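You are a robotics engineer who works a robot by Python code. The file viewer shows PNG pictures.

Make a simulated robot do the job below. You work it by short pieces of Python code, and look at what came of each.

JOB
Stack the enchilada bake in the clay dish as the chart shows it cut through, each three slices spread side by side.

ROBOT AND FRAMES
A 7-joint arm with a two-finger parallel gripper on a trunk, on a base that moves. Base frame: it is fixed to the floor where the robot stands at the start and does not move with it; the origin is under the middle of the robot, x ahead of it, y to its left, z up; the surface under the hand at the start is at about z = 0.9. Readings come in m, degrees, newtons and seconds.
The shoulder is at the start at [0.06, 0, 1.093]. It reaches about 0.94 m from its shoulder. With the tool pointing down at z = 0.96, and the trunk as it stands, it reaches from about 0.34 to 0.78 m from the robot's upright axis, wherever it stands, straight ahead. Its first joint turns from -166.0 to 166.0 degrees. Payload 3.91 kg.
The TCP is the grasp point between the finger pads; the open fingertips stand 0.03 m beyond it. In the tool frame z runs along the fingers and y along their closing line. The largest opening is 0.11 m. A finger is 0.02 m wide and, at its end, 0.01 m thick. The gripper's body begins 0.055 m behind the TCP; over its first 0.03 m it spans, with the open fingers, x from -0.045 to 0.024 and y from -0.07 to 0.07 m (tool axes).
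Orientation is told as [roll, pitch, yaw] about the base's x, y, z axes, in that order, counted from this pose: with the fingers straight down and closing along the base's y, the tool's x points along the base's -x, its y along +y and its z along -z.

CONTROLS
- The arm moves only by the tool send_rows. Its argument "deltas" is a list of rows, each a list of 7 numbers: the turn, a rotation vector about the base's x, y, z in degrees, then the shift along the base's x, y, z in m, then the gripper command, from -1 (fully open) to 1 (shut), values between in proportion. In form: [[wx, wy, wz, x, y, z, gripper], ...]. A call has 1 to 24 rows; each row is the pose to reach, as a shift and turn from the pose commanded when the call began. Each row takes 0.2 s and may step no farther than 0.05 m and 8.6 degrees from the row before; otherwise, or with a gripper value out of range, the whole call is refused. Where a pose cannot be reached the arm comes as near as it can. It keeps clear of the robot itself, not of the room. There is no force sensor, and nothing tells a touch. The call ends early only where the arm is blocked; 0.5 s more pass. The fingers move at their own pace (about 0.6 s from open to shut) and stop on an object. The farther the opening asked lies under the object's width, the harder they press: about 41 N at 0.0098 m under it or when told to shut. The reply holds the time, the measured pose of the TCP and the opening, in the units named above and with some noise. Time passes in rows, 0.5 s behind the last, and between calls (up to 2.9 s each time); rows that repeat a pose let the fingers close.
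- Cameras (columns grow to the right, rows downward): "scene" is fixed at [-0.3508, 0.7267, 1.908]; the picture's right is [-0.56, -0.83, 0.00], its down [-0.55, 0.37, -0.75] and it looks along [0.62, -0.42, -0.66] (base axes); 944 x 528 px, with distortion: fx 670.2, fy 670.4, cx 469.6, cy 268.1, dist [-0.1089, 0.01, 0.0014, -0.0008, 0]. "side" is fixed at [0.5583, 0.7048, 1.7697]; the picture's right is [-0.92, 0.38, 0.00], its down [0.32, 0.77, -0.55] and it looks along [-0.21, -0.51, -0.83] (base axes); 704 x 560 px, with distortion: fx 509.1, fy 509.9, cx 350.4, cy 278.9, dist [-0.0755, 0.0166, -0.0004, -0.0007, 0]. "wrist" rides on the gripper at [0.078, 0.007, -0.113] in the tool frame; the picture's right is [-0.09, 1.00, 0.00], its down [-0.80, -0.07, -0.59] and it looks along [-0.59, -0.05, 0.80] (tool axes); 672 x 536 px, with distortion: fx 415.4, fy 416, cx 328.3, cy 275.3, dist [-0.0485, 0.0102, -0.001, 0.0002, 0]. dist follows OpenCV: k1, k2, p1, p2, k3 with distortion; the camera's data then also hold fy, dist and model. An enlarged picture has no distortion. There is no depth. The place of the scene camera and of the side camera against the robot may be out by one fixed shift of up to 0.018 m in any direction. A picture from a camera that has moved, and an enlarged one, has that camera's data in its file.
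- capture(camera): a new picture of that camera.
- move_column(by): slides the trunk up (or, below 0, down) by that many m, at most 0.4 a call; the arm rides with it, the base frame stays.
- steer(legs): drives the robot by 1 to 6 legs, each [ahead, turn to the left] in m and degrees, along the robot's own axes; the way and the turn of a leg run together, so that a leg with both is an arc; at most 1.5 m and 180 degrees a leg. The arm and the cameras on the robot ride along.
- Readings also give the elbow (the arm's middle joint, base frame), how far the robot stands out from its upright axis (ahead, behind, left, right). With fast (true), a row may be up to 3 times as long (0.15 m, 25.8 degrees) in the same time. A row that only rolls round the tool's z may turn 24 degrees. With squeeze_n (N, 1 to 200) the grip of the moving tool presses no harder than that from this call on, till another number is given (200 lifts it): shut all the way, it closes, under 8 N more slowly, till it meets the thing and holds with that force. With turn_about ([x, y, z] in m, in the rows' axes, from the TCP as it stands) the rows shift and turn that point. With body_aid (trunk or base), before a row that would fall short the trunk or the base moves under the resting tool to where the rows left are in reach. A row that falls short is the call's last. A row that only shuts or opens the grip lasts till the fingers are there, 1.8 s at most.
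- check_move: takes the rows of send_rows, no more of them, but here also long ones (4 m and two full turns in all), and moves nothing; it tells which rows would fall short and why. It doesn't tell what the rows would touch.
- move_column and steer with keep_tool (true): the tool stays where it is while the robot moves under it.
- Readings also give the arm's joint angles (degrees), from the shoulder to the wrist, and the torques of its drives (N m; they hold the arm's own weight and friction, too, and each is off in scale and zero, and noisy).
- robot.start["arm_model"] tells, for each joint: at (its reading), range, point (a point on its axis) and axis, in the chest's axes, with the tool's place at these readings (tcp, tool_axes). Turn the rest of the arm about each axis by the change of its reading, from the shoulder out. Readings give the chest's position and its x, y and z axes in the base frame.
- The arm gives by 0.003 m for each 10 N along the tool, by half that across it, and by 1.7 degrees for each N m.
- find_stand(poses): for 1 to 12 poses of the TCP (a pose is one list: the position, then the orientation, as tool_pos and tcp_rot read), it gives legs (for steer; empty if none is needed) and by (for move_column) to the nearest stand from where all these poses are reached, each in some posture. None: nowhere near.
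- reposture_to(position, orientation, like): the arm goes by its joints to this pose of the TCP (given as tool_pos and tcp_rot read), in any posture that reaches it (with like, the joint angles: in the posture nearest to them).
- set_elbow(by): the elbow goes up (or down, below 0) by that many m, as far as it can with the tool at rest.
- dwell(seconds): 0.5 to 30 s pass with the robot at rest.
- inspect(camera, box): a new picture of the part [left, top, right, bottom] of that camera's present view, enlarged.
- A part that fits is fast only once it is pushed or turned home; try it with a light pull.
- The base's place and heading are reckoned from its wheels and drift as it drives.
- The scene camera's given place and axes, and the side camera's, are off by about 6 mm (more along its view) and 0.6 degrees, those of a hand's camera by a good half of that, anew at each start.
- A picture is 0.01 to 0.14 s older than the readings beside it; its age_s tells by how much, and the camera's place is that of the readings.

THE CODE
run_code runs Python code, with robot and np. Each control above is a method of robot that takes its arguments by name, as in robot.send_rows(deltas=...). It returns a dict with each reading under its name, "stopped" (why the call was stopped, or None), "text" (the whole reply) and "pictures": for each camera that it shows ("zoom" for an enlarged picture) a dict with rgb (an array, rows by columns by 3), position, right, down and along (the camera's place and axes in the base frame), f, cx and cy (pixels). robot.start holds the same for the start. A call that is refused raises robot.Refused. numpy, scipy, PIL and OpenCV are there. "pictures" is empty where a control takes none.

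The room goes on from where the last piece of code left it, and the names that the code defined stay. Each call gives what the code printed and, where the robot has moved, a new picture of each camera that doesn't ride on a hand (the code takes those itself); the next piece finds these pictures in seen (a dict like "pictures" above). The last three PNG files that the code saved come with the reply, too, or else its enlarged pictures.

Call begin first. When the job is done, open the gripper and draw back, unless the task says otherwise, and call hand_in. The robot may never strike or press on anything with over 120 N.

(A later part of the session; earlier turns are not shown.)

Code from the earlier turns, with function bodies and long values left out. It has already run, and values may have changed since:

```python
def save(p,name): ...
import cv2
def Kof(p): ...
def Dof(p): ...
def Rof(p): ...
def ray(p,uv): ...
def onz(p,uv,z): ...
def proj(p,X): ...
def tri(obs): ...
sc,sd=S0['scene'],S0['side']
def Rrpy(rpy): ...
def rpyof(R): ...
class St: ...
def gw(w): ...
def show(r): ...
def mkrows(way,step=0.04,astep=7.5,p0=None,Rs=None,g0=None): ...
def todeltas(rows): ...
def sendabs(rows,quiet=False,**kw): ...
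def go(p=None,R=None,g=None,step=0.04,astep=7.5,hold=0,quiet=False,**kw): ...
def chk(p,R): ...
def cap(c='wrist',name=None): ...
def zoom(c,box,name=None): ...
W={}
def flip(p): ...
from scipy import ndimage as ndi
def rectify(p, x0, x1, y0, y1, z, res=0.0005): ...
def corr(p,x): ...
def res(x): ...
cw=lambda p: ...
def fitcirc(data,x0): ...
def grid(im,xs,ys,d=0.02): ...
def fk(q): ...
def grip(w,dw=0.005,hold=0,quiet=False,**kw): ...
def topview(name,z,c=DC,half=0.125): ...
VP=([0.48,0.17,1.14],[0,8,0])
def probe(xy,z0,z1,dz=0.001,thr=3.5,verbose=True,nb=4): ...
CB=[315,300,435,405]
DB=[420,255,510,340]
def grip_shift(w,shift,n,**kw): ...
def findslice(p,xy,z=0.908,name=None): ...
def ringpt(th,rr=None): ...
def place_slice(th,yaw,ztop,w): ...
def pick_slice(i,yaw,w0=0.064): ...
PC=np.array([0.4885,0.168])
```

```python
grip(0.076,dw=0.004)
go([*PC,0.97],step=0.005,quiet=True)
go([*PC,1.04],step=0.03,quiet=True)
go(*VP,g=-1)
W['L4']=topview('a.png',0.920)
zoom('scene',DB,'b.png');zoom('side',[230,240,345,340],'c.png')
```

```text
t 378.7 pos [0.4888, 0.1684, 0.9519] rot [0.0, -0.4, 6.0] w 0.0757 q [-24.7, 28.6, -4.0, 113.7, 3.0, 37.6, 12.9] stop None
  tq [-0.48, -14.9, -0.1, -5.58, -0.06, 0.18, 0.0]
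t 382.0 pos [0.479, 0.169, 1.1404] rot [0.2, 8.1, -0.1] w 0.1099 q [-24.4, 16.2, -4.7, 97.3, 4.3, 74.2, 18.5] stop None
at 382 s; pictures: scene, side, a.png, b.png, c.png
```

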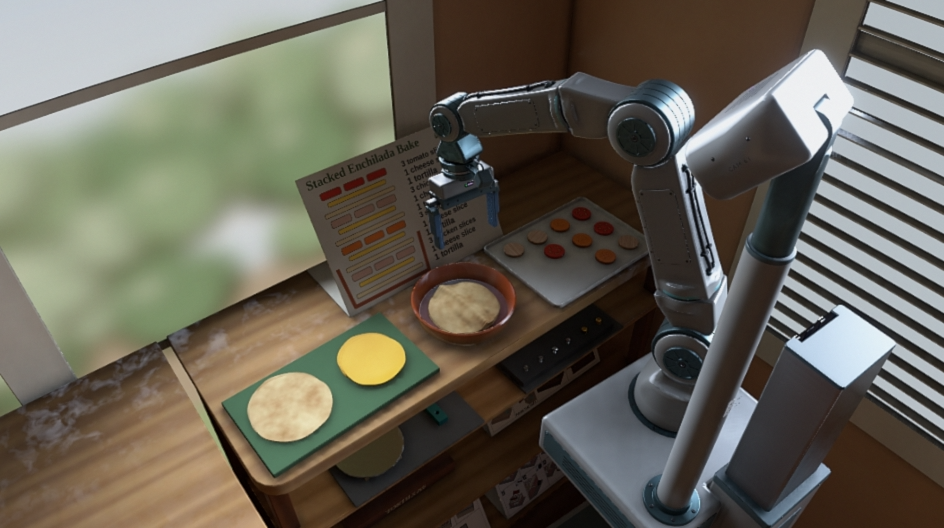

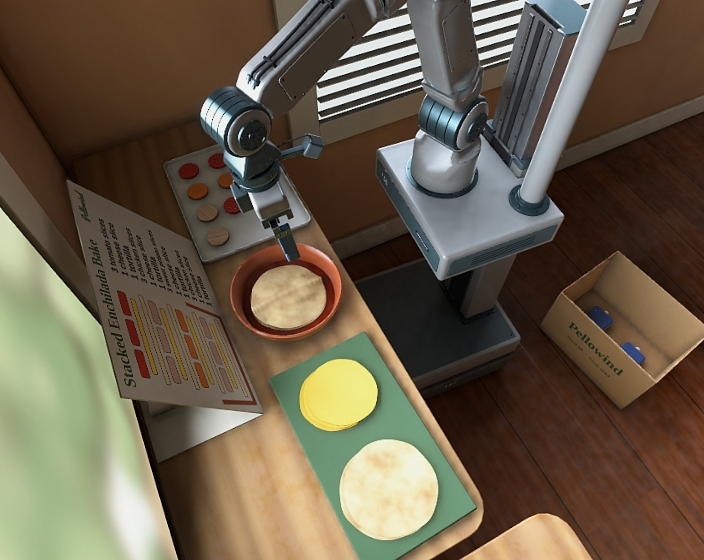

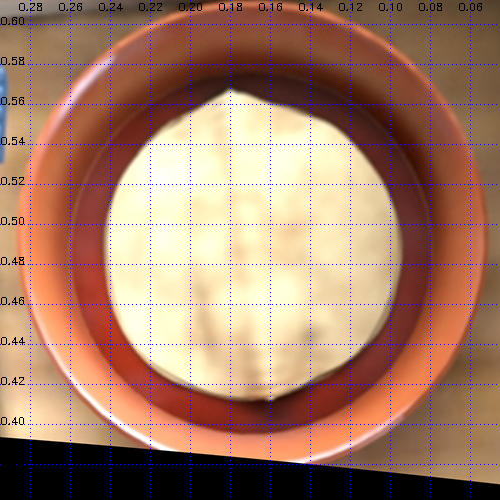

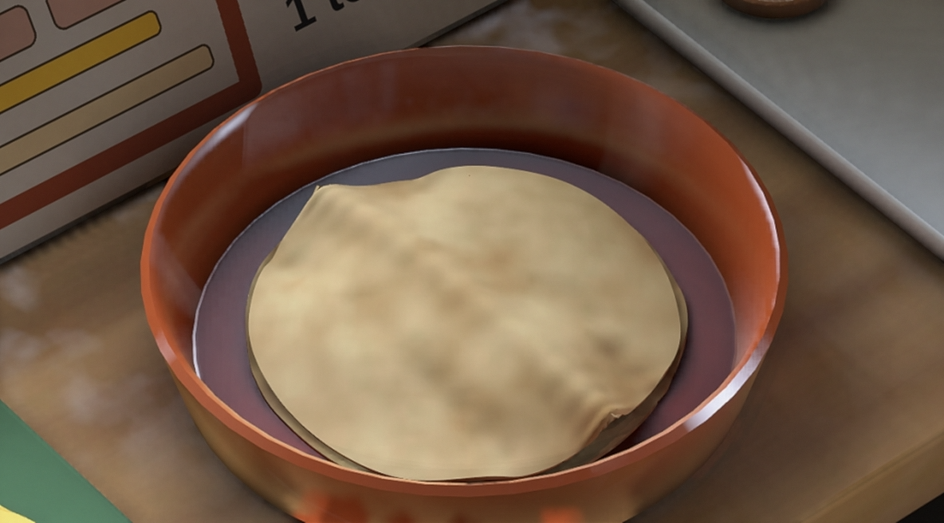

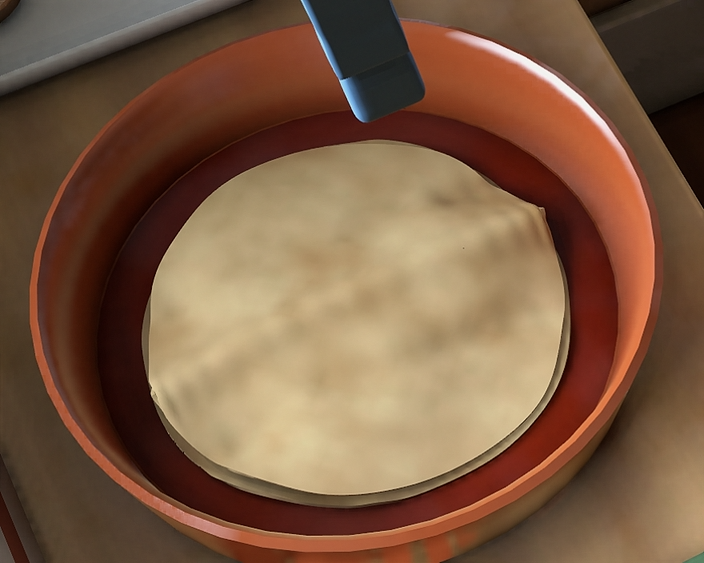

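```python
go([0.465,0.394,1.06],[0,5,0])
p=cap();a,xs,ys=rectify(cw(p),0.37,0.56,0.30,0.49,0.919);save(grid(a,xs,ys,0.01),'a.png')
def outline(p,c,z,half=0.1,kind='cheese'):
    a,xs,ys=rectify(cw(p),c[0]-half,c[0]+half,c[1]-half,c[1]+half,z)
    im=cv2.GaussianBlur(a,(0,0),1).astype(float)
    m=(im[...,0]>0.93*im[...,1])&(im[...,0]>140)
    m=ndi.binary_fill_holes(ndi.binary_opening(m,iterations=2));lab,n=ndi.label(m);k=len(xs)//2
    i,j=np.nonzero(lab==lab[k,k]);P=np.c_[xs[i],ys[j]]
    u=np.array([np.cos(np.radians(6)),np.sin(np.radians(6))]);v=np.array([-u[1],u[0]])
    print('x',P[:,0].min(),P[:,0].max(),'y',P[:,1].min(),P[:,1].max(),'centroid',P.mean(0))
    return P
P=outline(p,[0.465,0.394],0.919,0.085)
zoom('side',[290,345,400,440],'b.png');zoom('scene',[325,320,425,395],'c.png')
```

```text
t 383.9 pos [0.466, 0.394, 1.0601] rot [-0.2, 5.0, -0.1] w 0.1099 q [-43.5, 34.5, -0.9, 81.4, 4.1, 67.9, 41.2] stop None
x 0.40100000000001645 0.541000000000001 y 0.3324999999999999 0.459 centroid [0.4699 0.3965]
at 384 s; pictures: scene, side, a.png, b.png, c.png
```

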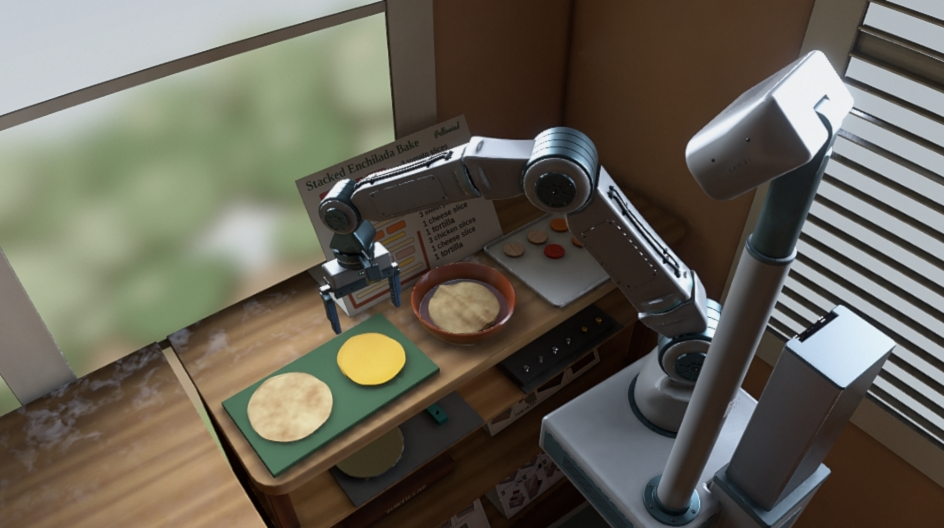

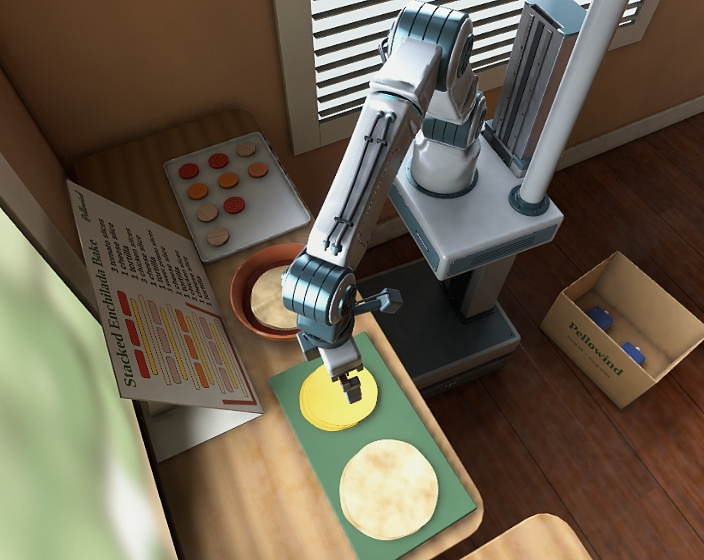

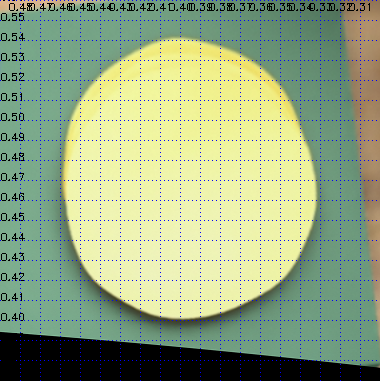

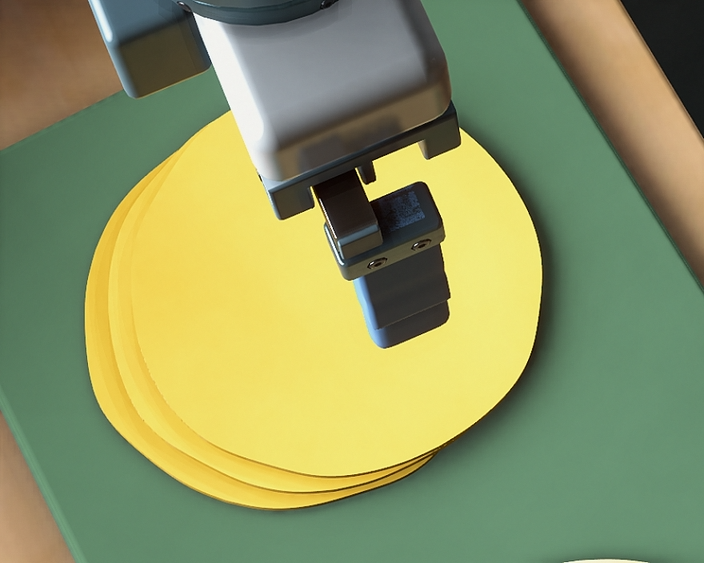

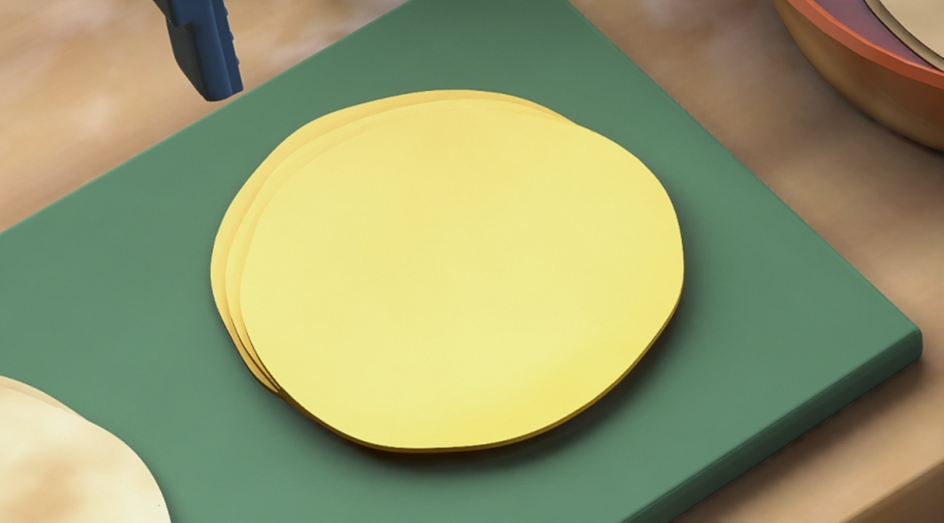

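```python
cc=[0.4615,0.4045]
go([*cc,1.0],[0,0,6],g=gw(0.078),quiet=True)
go([*cc,0.965],step=0.015,quiet=True)
go([*cc,0.957],step=0.005,quiet=True)
o=probe(cc,0.956,0.943,thr=7)
cap('wrist','a.png')
grip(0.062,dw=0.004)
zoom('scene',CB,'b.png');cap('wrist','c.png')
```

```text
0.9560 -0.4mm -0.0N | 0.9550 0.6mm 0.1N | 0.9540 -0.7mm 0.3N | 0.9530 -0.3mm -0.5N | 0.9520 0.5mm -0.5N | 0.9510 0.0mm -0.1N | 0.9500 0.9mm -0.2N | 0.9490 0.4mm 0.5N | 0.9480 1.2mm 2.0N | 0.9470 2.1mm 4.1N | 0.9460 3.0mm 5.7N | 0.9450 3.9mm 7.9N
t 393.3 pos [0.4603, 0.404, 0.9473] rot [0.1, -0.2, 5.7] w 0.0629 q [-45.7, 41.4, -0.7, 89.3, 0.4, 49.1, 39.1] stop None
  tq [-0.36, -15.09, 0.09, -4.48, 0.01, 0.01, 0.0]
at 393 s; pictures: scene, side, a.png, b.png, c.png
```

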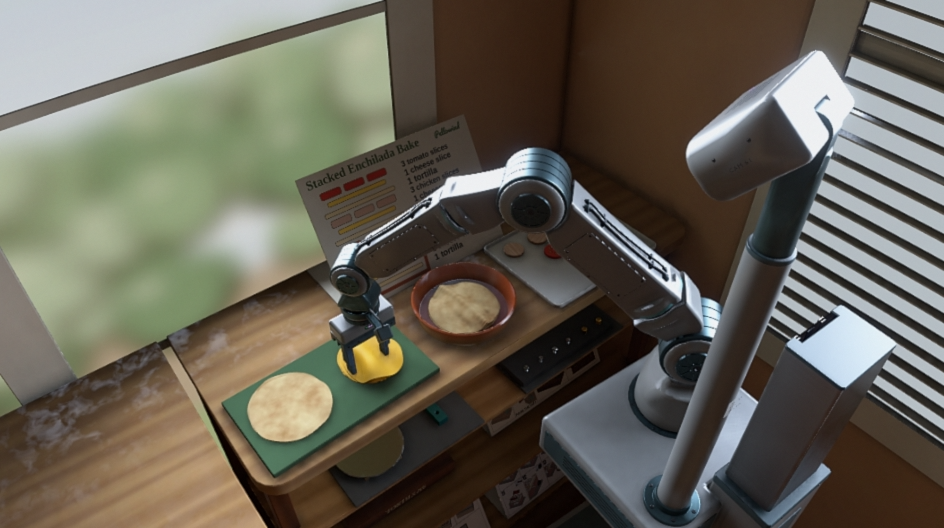

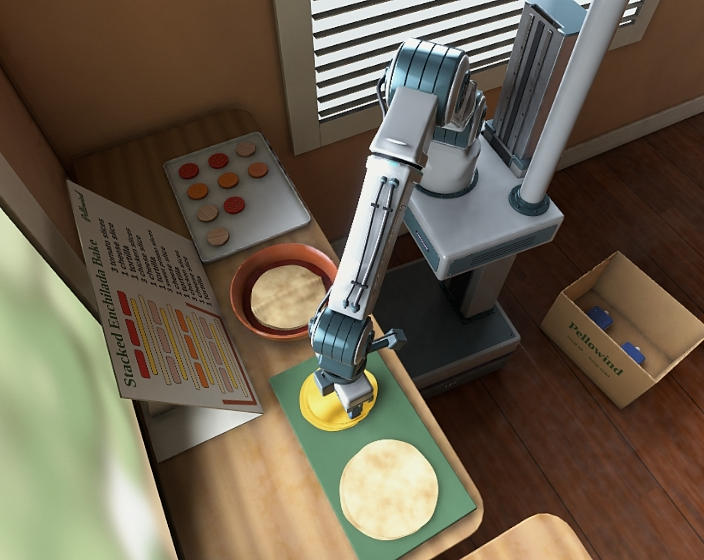

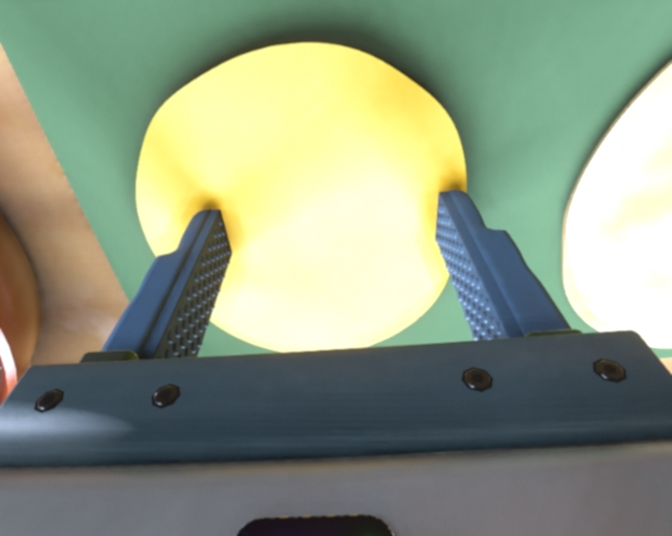

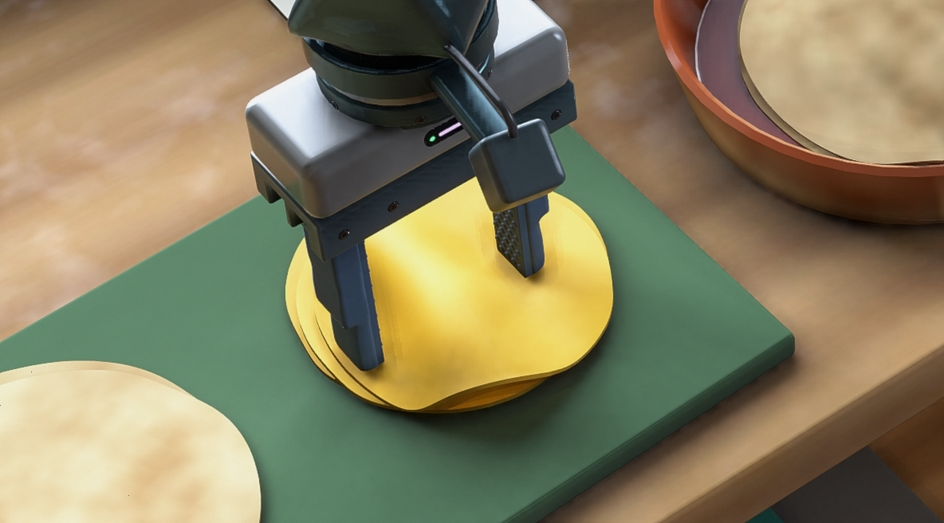

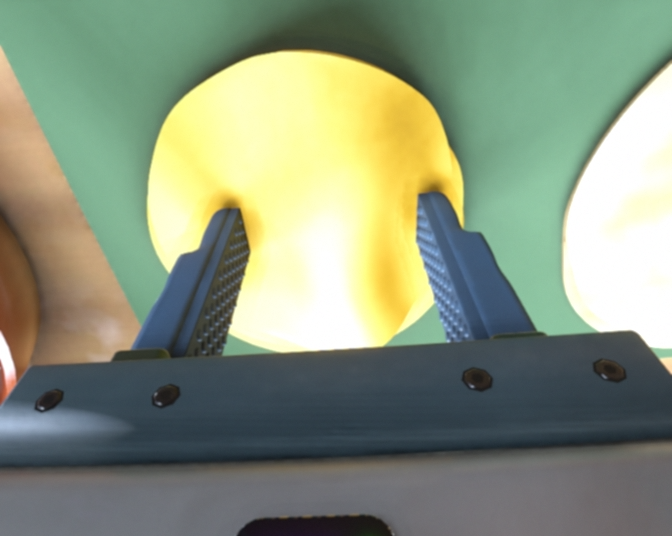

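```python
grip(0.030,dw=0.004,quiet=True)
grip(0.016,dw=0.004)
zoom('scene',CB,'a.png')
grip(0.0045,dw=0.0035,hold=1)
go([*cc,0.975],step=0.005,quiet=True)
go([*cc,1.02],step=0.01)
zoom('scene',[320,285,410,375],'b.png');cap('wrist','c.png')
```

```text
t 398.0 pos [0.4608, 0.4041, 0.9474] rot [-0.1, -0.1, 5.8] w 0.0167 q [-45.6, 41.6, -0.6, 89.0, 0.4, 49.4, 39.0] stop None
  tq [-0.77, -15.47, 0.11, -5.14, 0.02, -0.14, 0.0]
t 399.4 pos [0.4605, 0.4039, 0.9473] rot [0.1, -0.6, 5.8] w 0.0046 q [-45.7, 41.3, -0.7, 89.5, 0.3, 48.8, 39.1] stop None
  tq [-0.49, -15.47, 0.05, -4.03, 0.04, 0.22, 0.02]
t 402.4 pos [0.4612, 0.4044, 1.0194] rot [0.0, -0.3, 5.9] w 0.0046 q [-45.7, 35.9, -0.6, 86.3, 0.2, 57.7, 39.2] stop None
at 403 s; pictures: scene, side, a.png, b.png, c.png
```

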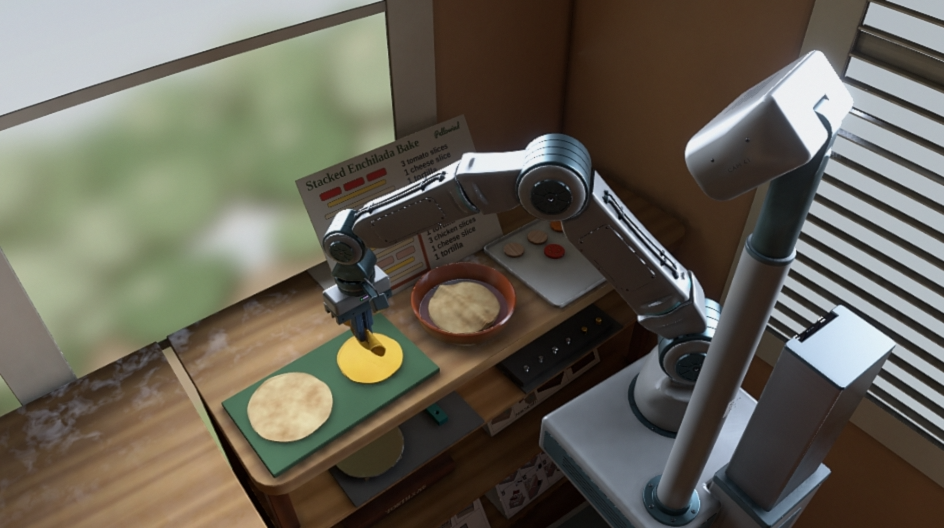

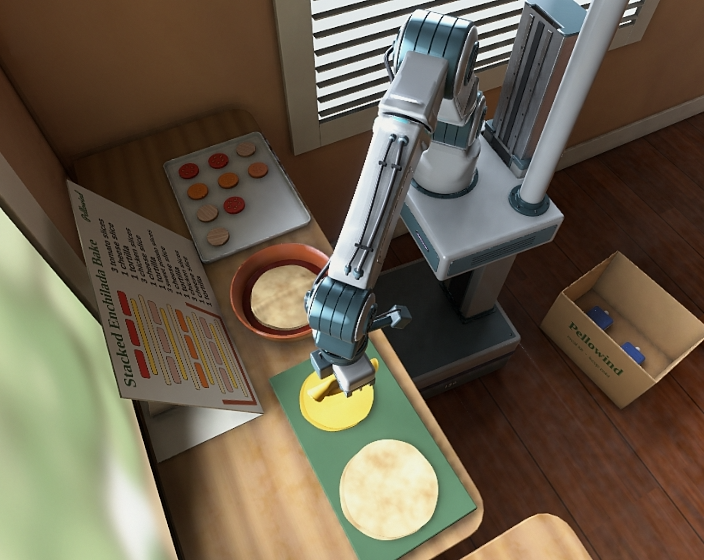

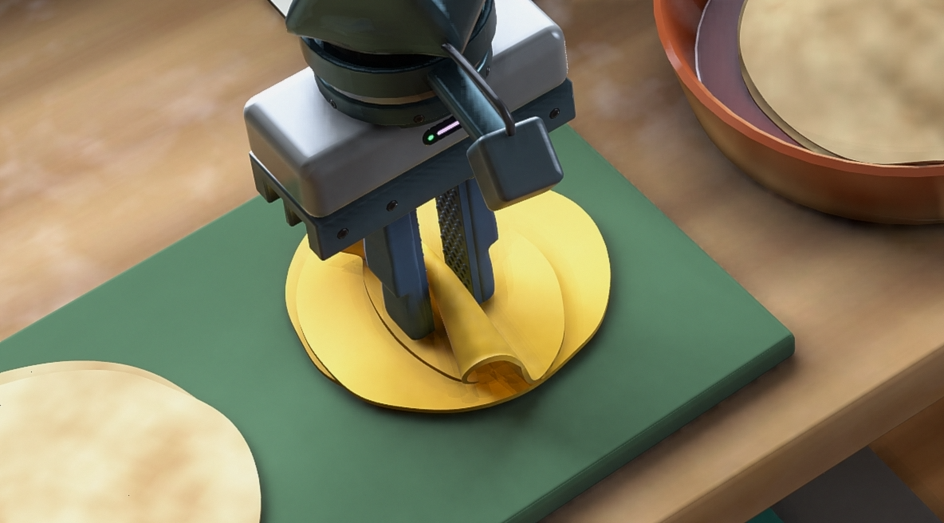

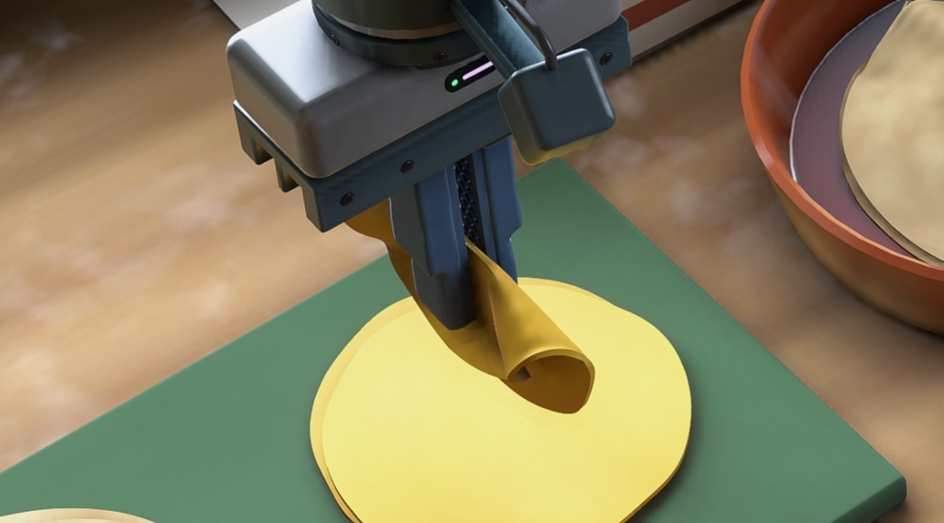

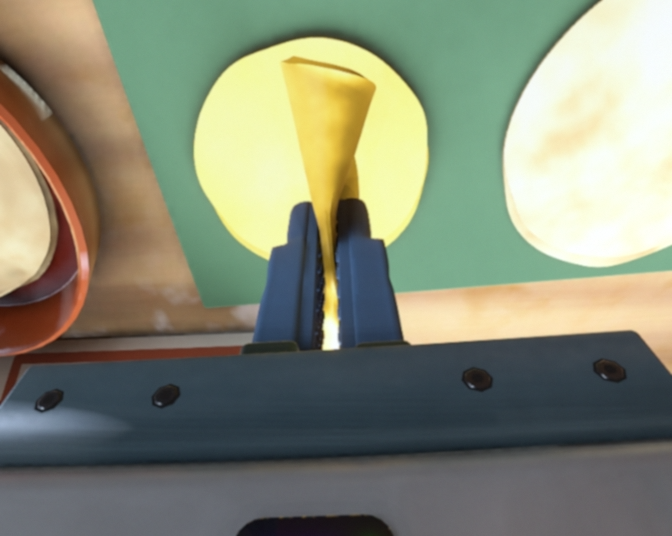

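```python
go([0.46,0.40,1.05],[0,0,-34],step=0.01,astep=5)
c=proj(sc,[0.46,0.40,1.025]);zoom('scene',[c[0]-45,c[1]-35,c[0]+45,c[1]+40],'a.png')
c=proj(sd,[0.46,0.40,1.025]);zoom('side',[c[0]-60,c[1]-50,c[0]+60,c[1]+50],'b.png')
zoom('wrist',[230,40,450,260],'c.png')
```

```text
t 404.7 pos [0.4591, 0.3999, 1.0507] rot [0.0, -0.2, -34.0] w 0.0046 q [-51.7, 33.6, -9.7, 85.5, 5.8, 61.4, 74.8] stop None
at 405 s; pictures: scene, side, a.png, b.png, c.png
```

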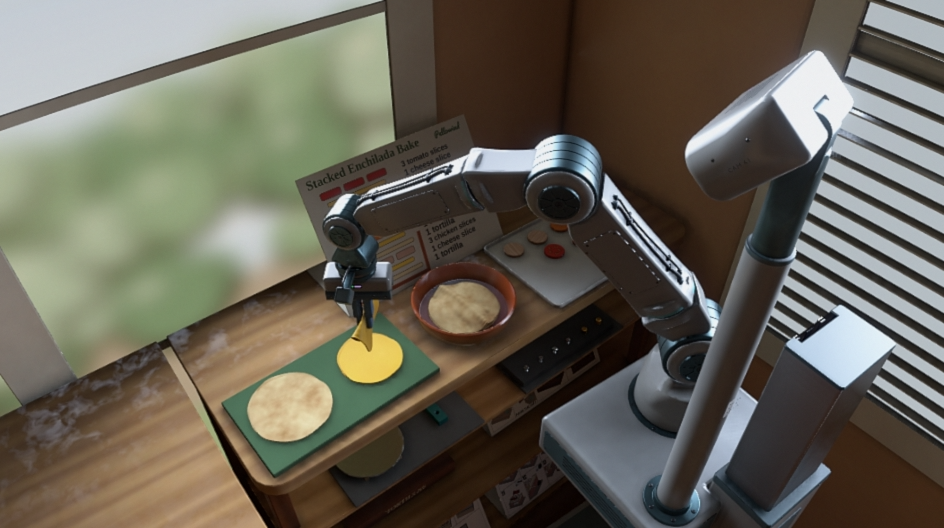

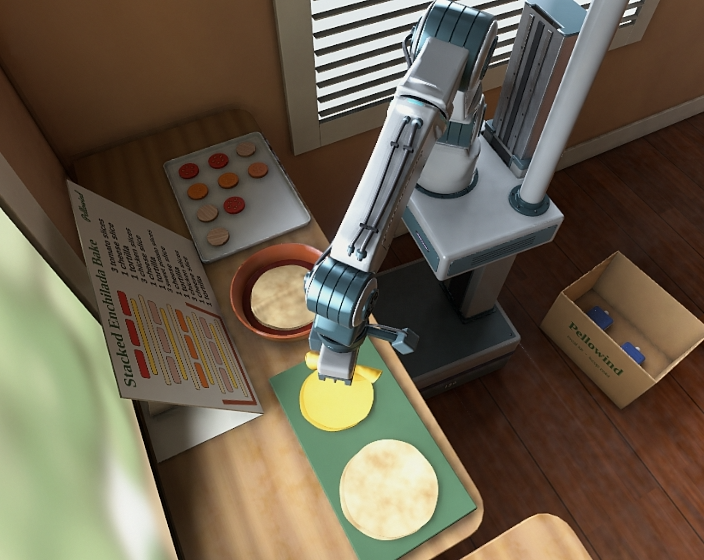

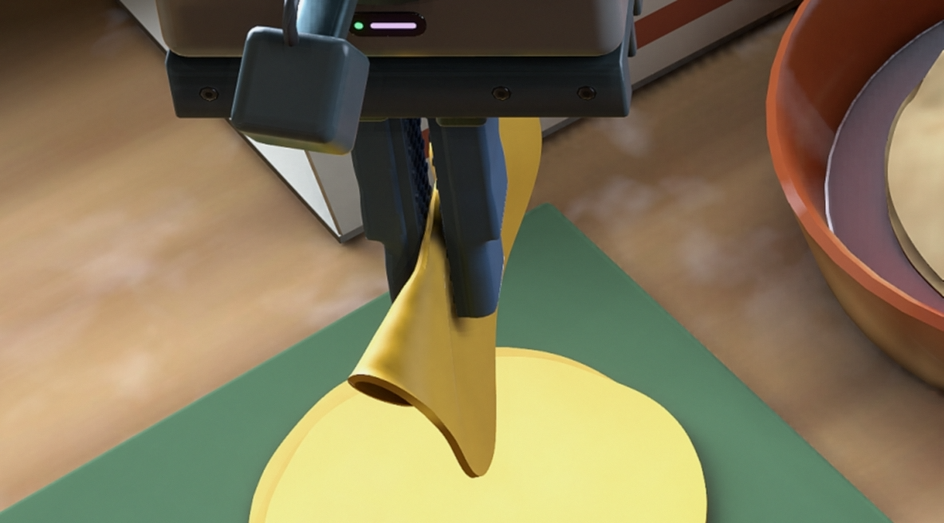

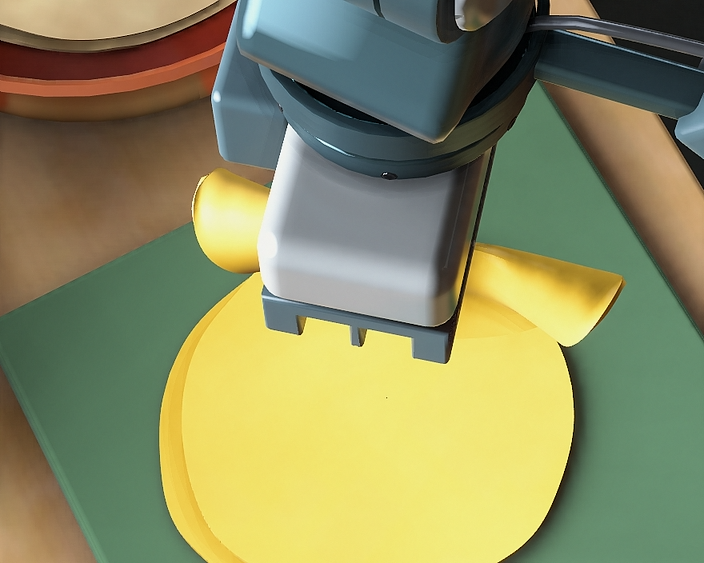

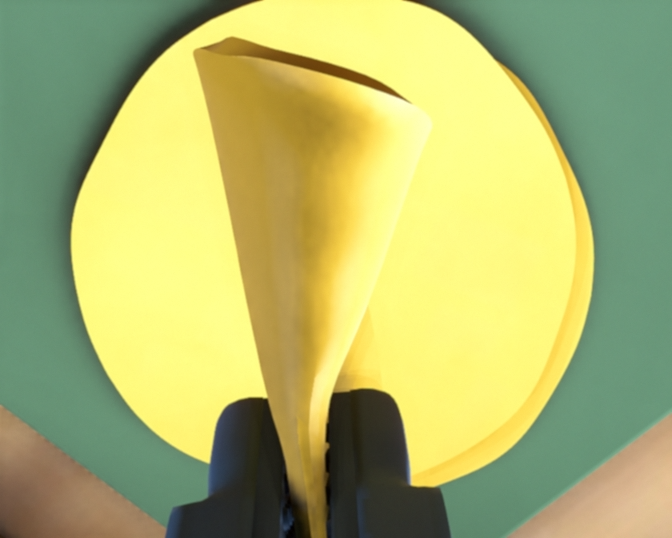

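```python
go([0.47,0.36,1.06],[0,0,6],step=0.015,astep=5,quiet=True)
n6=np.array([-np.sin(np.radians(6)),np.cos(np.radians(6))])
def pt(s,z): return [*(PC+n6*s),z]
go(pt(-0.018,1.06),step=0.02,quiet=True)
go(pt(-0.018,1.0),step=0.012,quiet=True)
go(pt(-0.018,0.988),step=0.004,quiet=True)
cap('wrist','a.png')
sendabs(mkrows([(pt(-0.016,0.9855),None,None),(pt(-0.008,0.982),None,None),(pt(0.004,0.975),None,None)],step=0.003))
zoom('scene',DB,'b.png');cap('wrist','c.png')
```

```text
t 414.6 pos [0.4888, 0.1729, 0.9735] rot [0.0, -0.1, 6.2] w 0.0045 q [-25.1, 26.2, -3.9, 112.5, 2.6, 41.3, 13.5] stop None
at 415 s; pictures: scene, side, a.png, b.png, c.png
```

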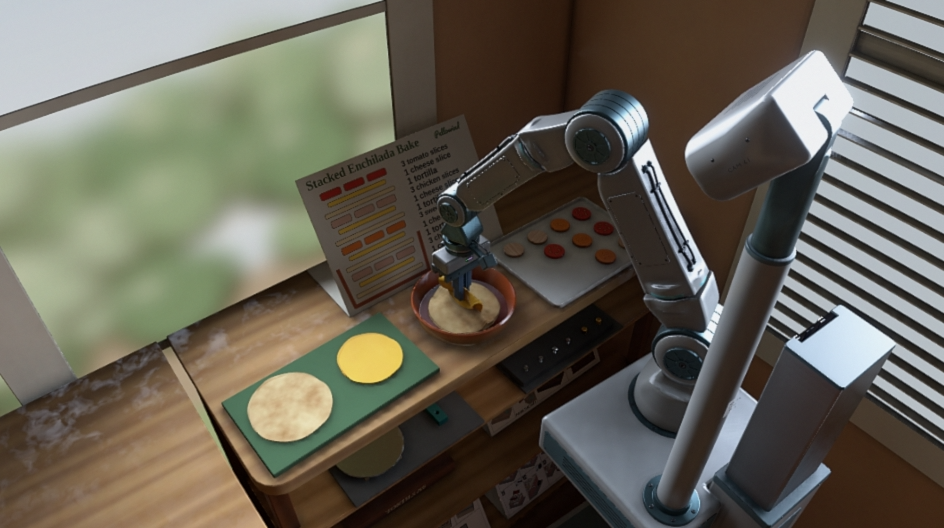

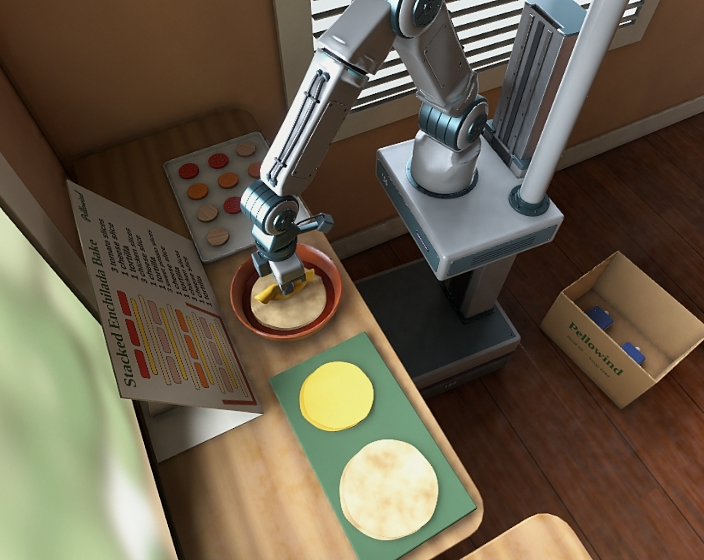

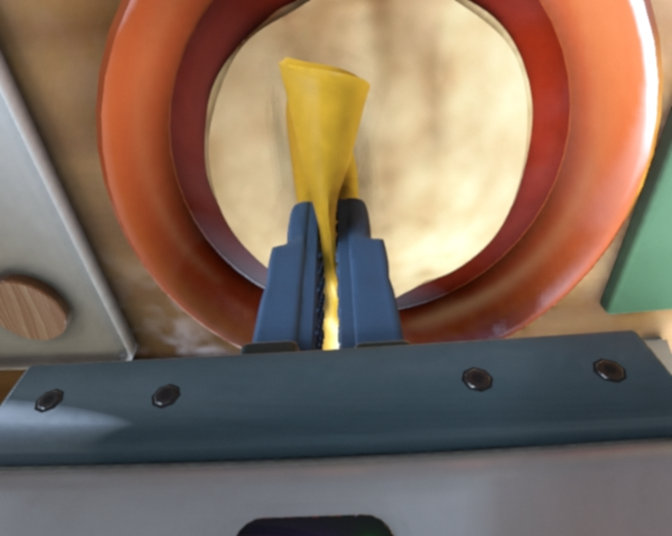

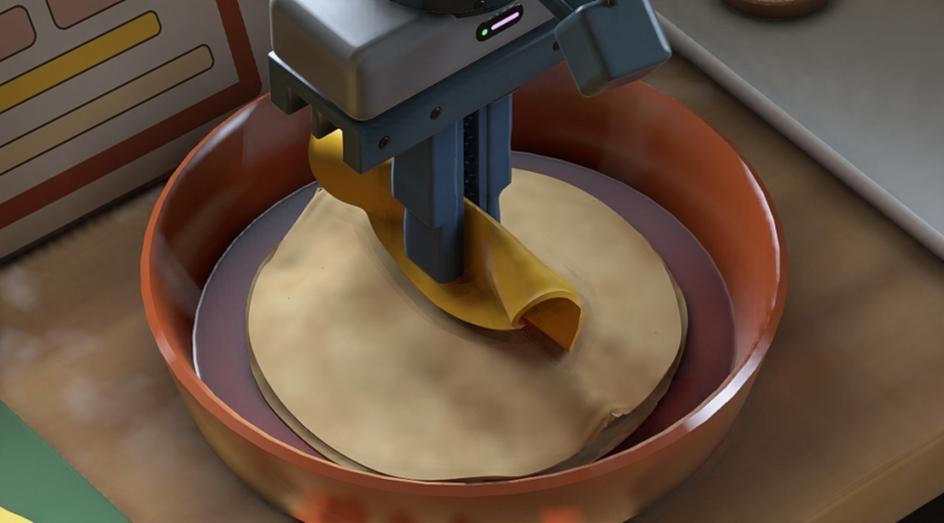

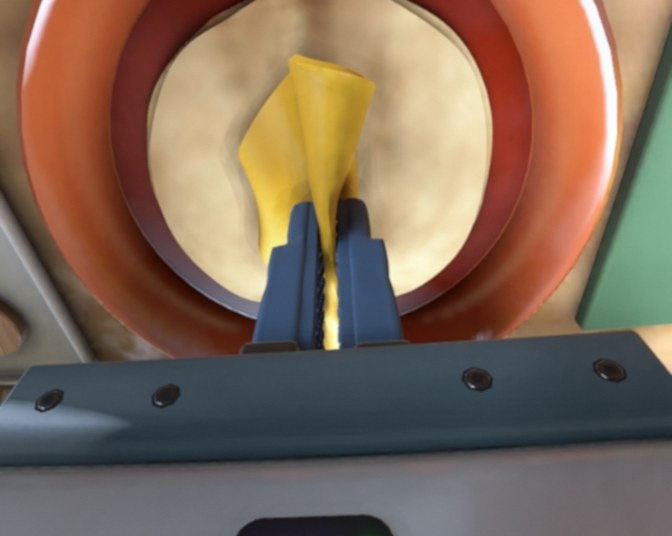

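```python
sendabs(mkrows([(pt(0.017,0.966),None,None)],step=0.003))
cap('wrist','a.png')
sendabs(mkrows([(pt(0.016,0.963),None,None),(pt(0.010,0.958),None,None)],step=0.002))
zoom('scene',DB,'b.png');cap('wrist','c.png')
```

```text
t 416.1 pos [0.486, 0.186, 0.9659] rot [0.0, -0.1, 6.0] w 0.0045 q [-26.4, 27.5, -3.7, 112.0, 2.6, 40.4, 15.0] stop None
t 417.7 pos [0.4875, 0.1782, 0.9572] rot [0.1, -0.1, 6.0] w 0.0046 q [-26.7, 28.2, -5.1, 112.7, 3.9, 39.1, 13.0] stop None
at 418 s; pictures: scene, side, a.png, b.png, c.png
```

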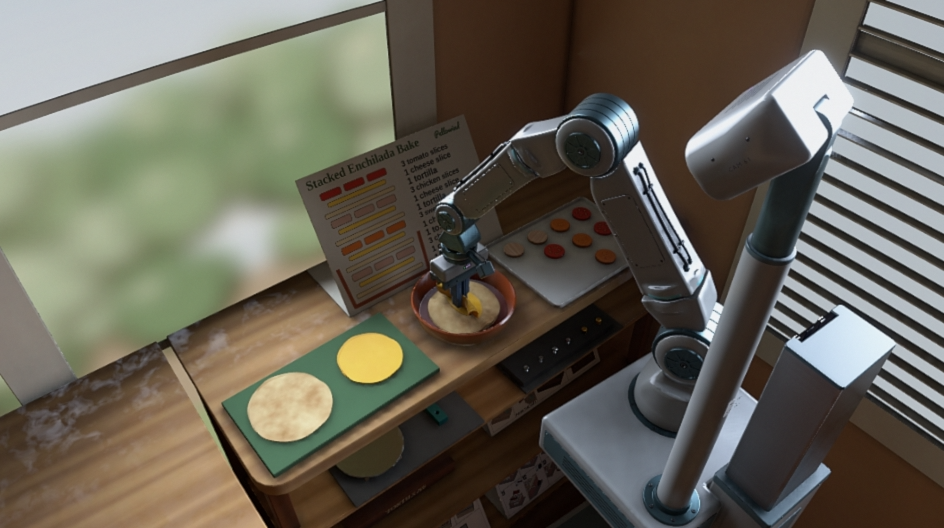

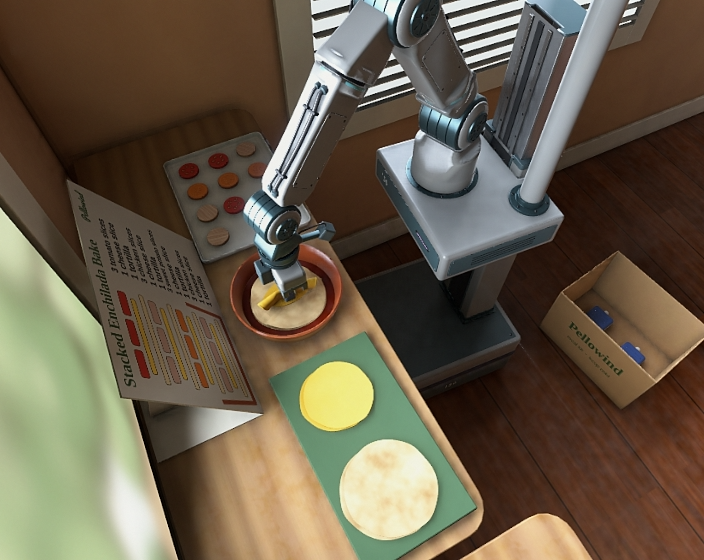

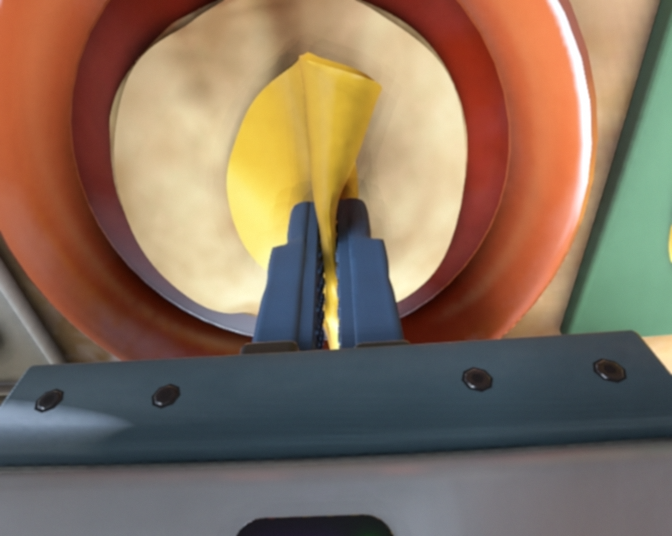

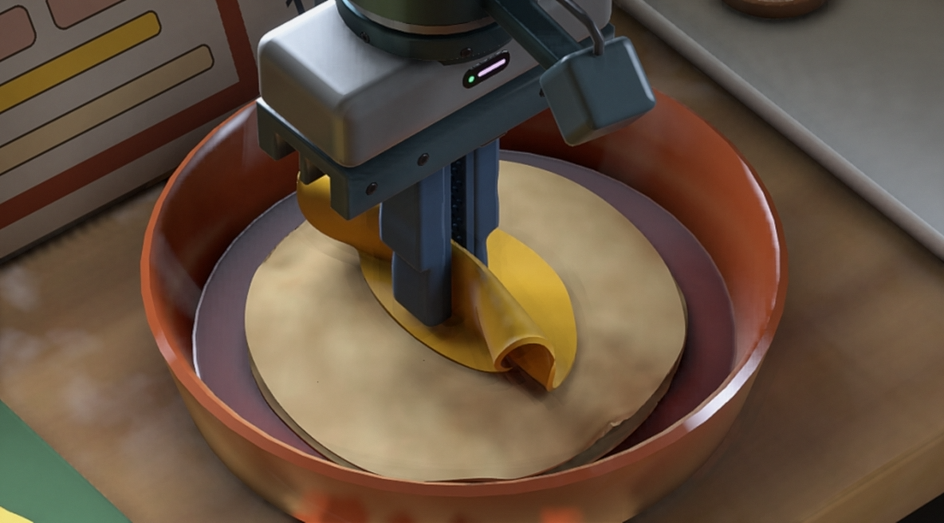

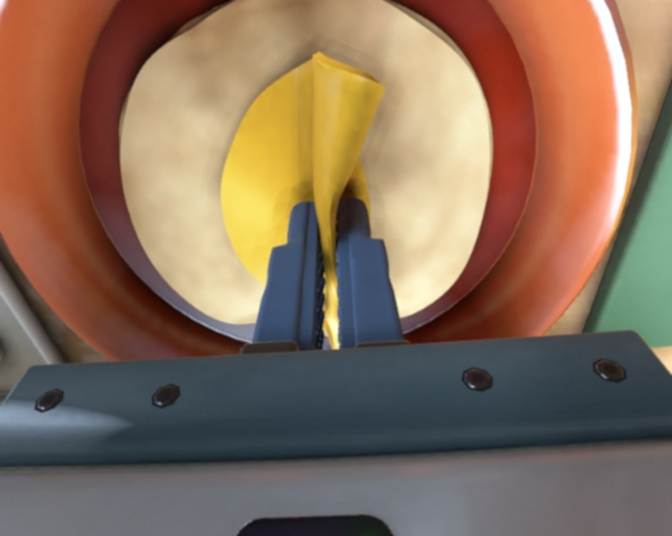

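```python
q=pt(0.010,0)[:2]
o=probe(q,0.959,0.950,thr=2.2,nb=3)
grip(0.030,dw=0.004)
zoom('scene',DB,'a.png')
grip(0.055,dw=0.004)
zoom('scene',DB,'b.png');cap('wrist','c.png')
```

```text
0.9590 0.2mm -0.0N | 0.9580 -0.9mm 0.7N | 0.9570 -1.1mm -0.7N | 0.9560 -0.7mm -0.5N | 0.9550 -1.0mm 0.3N | 0.9540 0.4mm 0.6N | 0.9530 1.1mm 2.8N
t 423.0 pos [0.4879, 0.1783, 0.9526] rot [0.0, -0.2, 6.0] w 0.0304 q [-26.8, 28.8, -5.1, 113.0, 3.9, 38.2, 13.2] stop None
  tq [-0.75, -14.15, -0.42, -5.07, -0.06, 0.11, 0.05]
t 424.6 pos [0.4877, 0.1781, 0.9527] rot [0.3, 0.0, 6.2] w 0.0547 q [-26.5, 28.8, -4.9, 112.9, 4.2, 38.4, 12.8] stop None
  tq [-1.18, -14.56, -0.15, -4.82, 0.01, 0.17, 0.07]
at 425 s; pictures: scene, side, a.png, b.png, c.png
```

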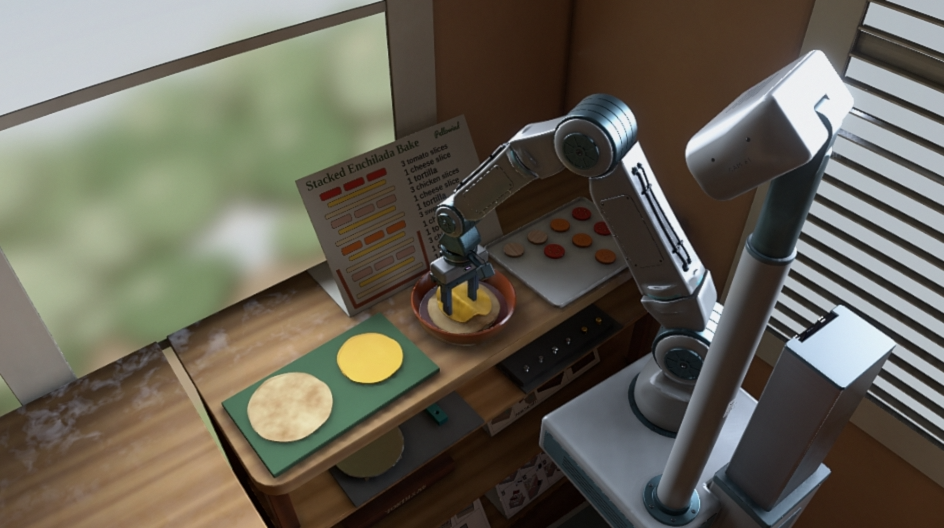

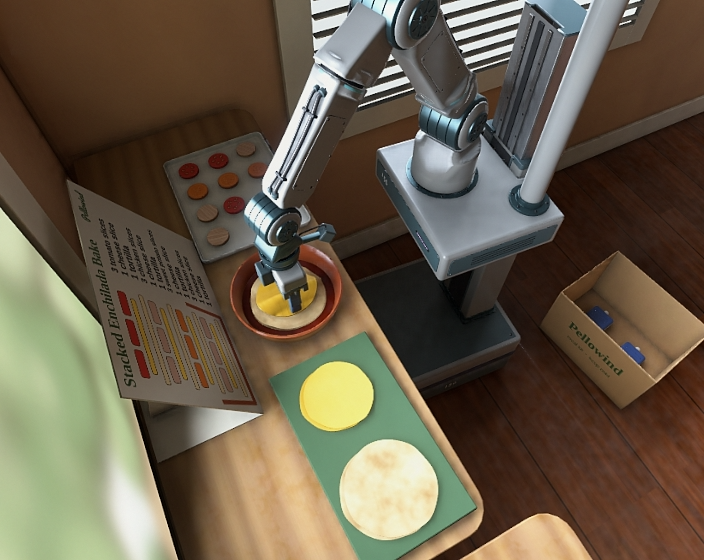

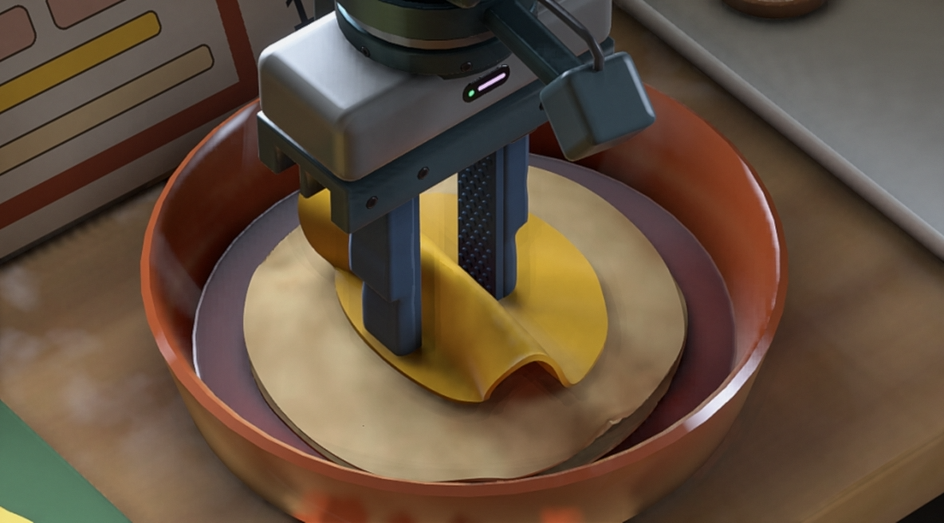

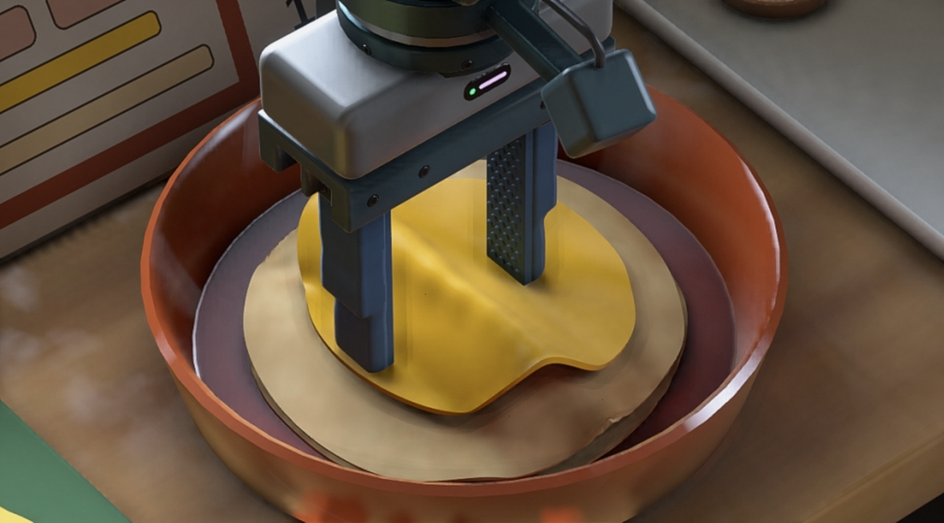

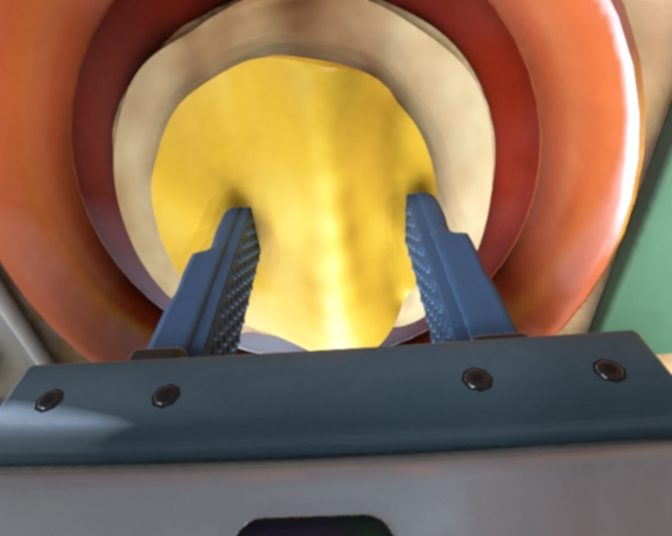

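```python
grip(0.080,dw=0.004)
go([*q,0.97],step=0.005,quiet=True)
go([*q,1.04],step=0.03,quiet=True)
go(*VP,g=-1)
W['L5']=topview('a.png',0.924)
zoom('scene',DB,'b.png');zoom('side',[230,240,345,340],'c.png')
```

```text
t 426.4 pos [0.4876, 0.1782, 0.9526] rot [-0.2, -0.1, 6.1] w 0.0805 q [-26.8, 28.8, -5.1, 112.9, 3.8, 38.4, 13.2] stop None
  tq [-0.94, -15.14, -0.43, -5.43, -0.09, 0.08, 0.05]
t 430.0 pos [0.4791, 0.1696, 1.1365] rot [0.0, 8.0, 0.2] w 0.1096 q [-25.9, 16.4, -6.2, 97.5, 4.5, 73.8, 18.2] stop None
at 430 s; pictures: scene, side, a.png, b.png, c.png
```

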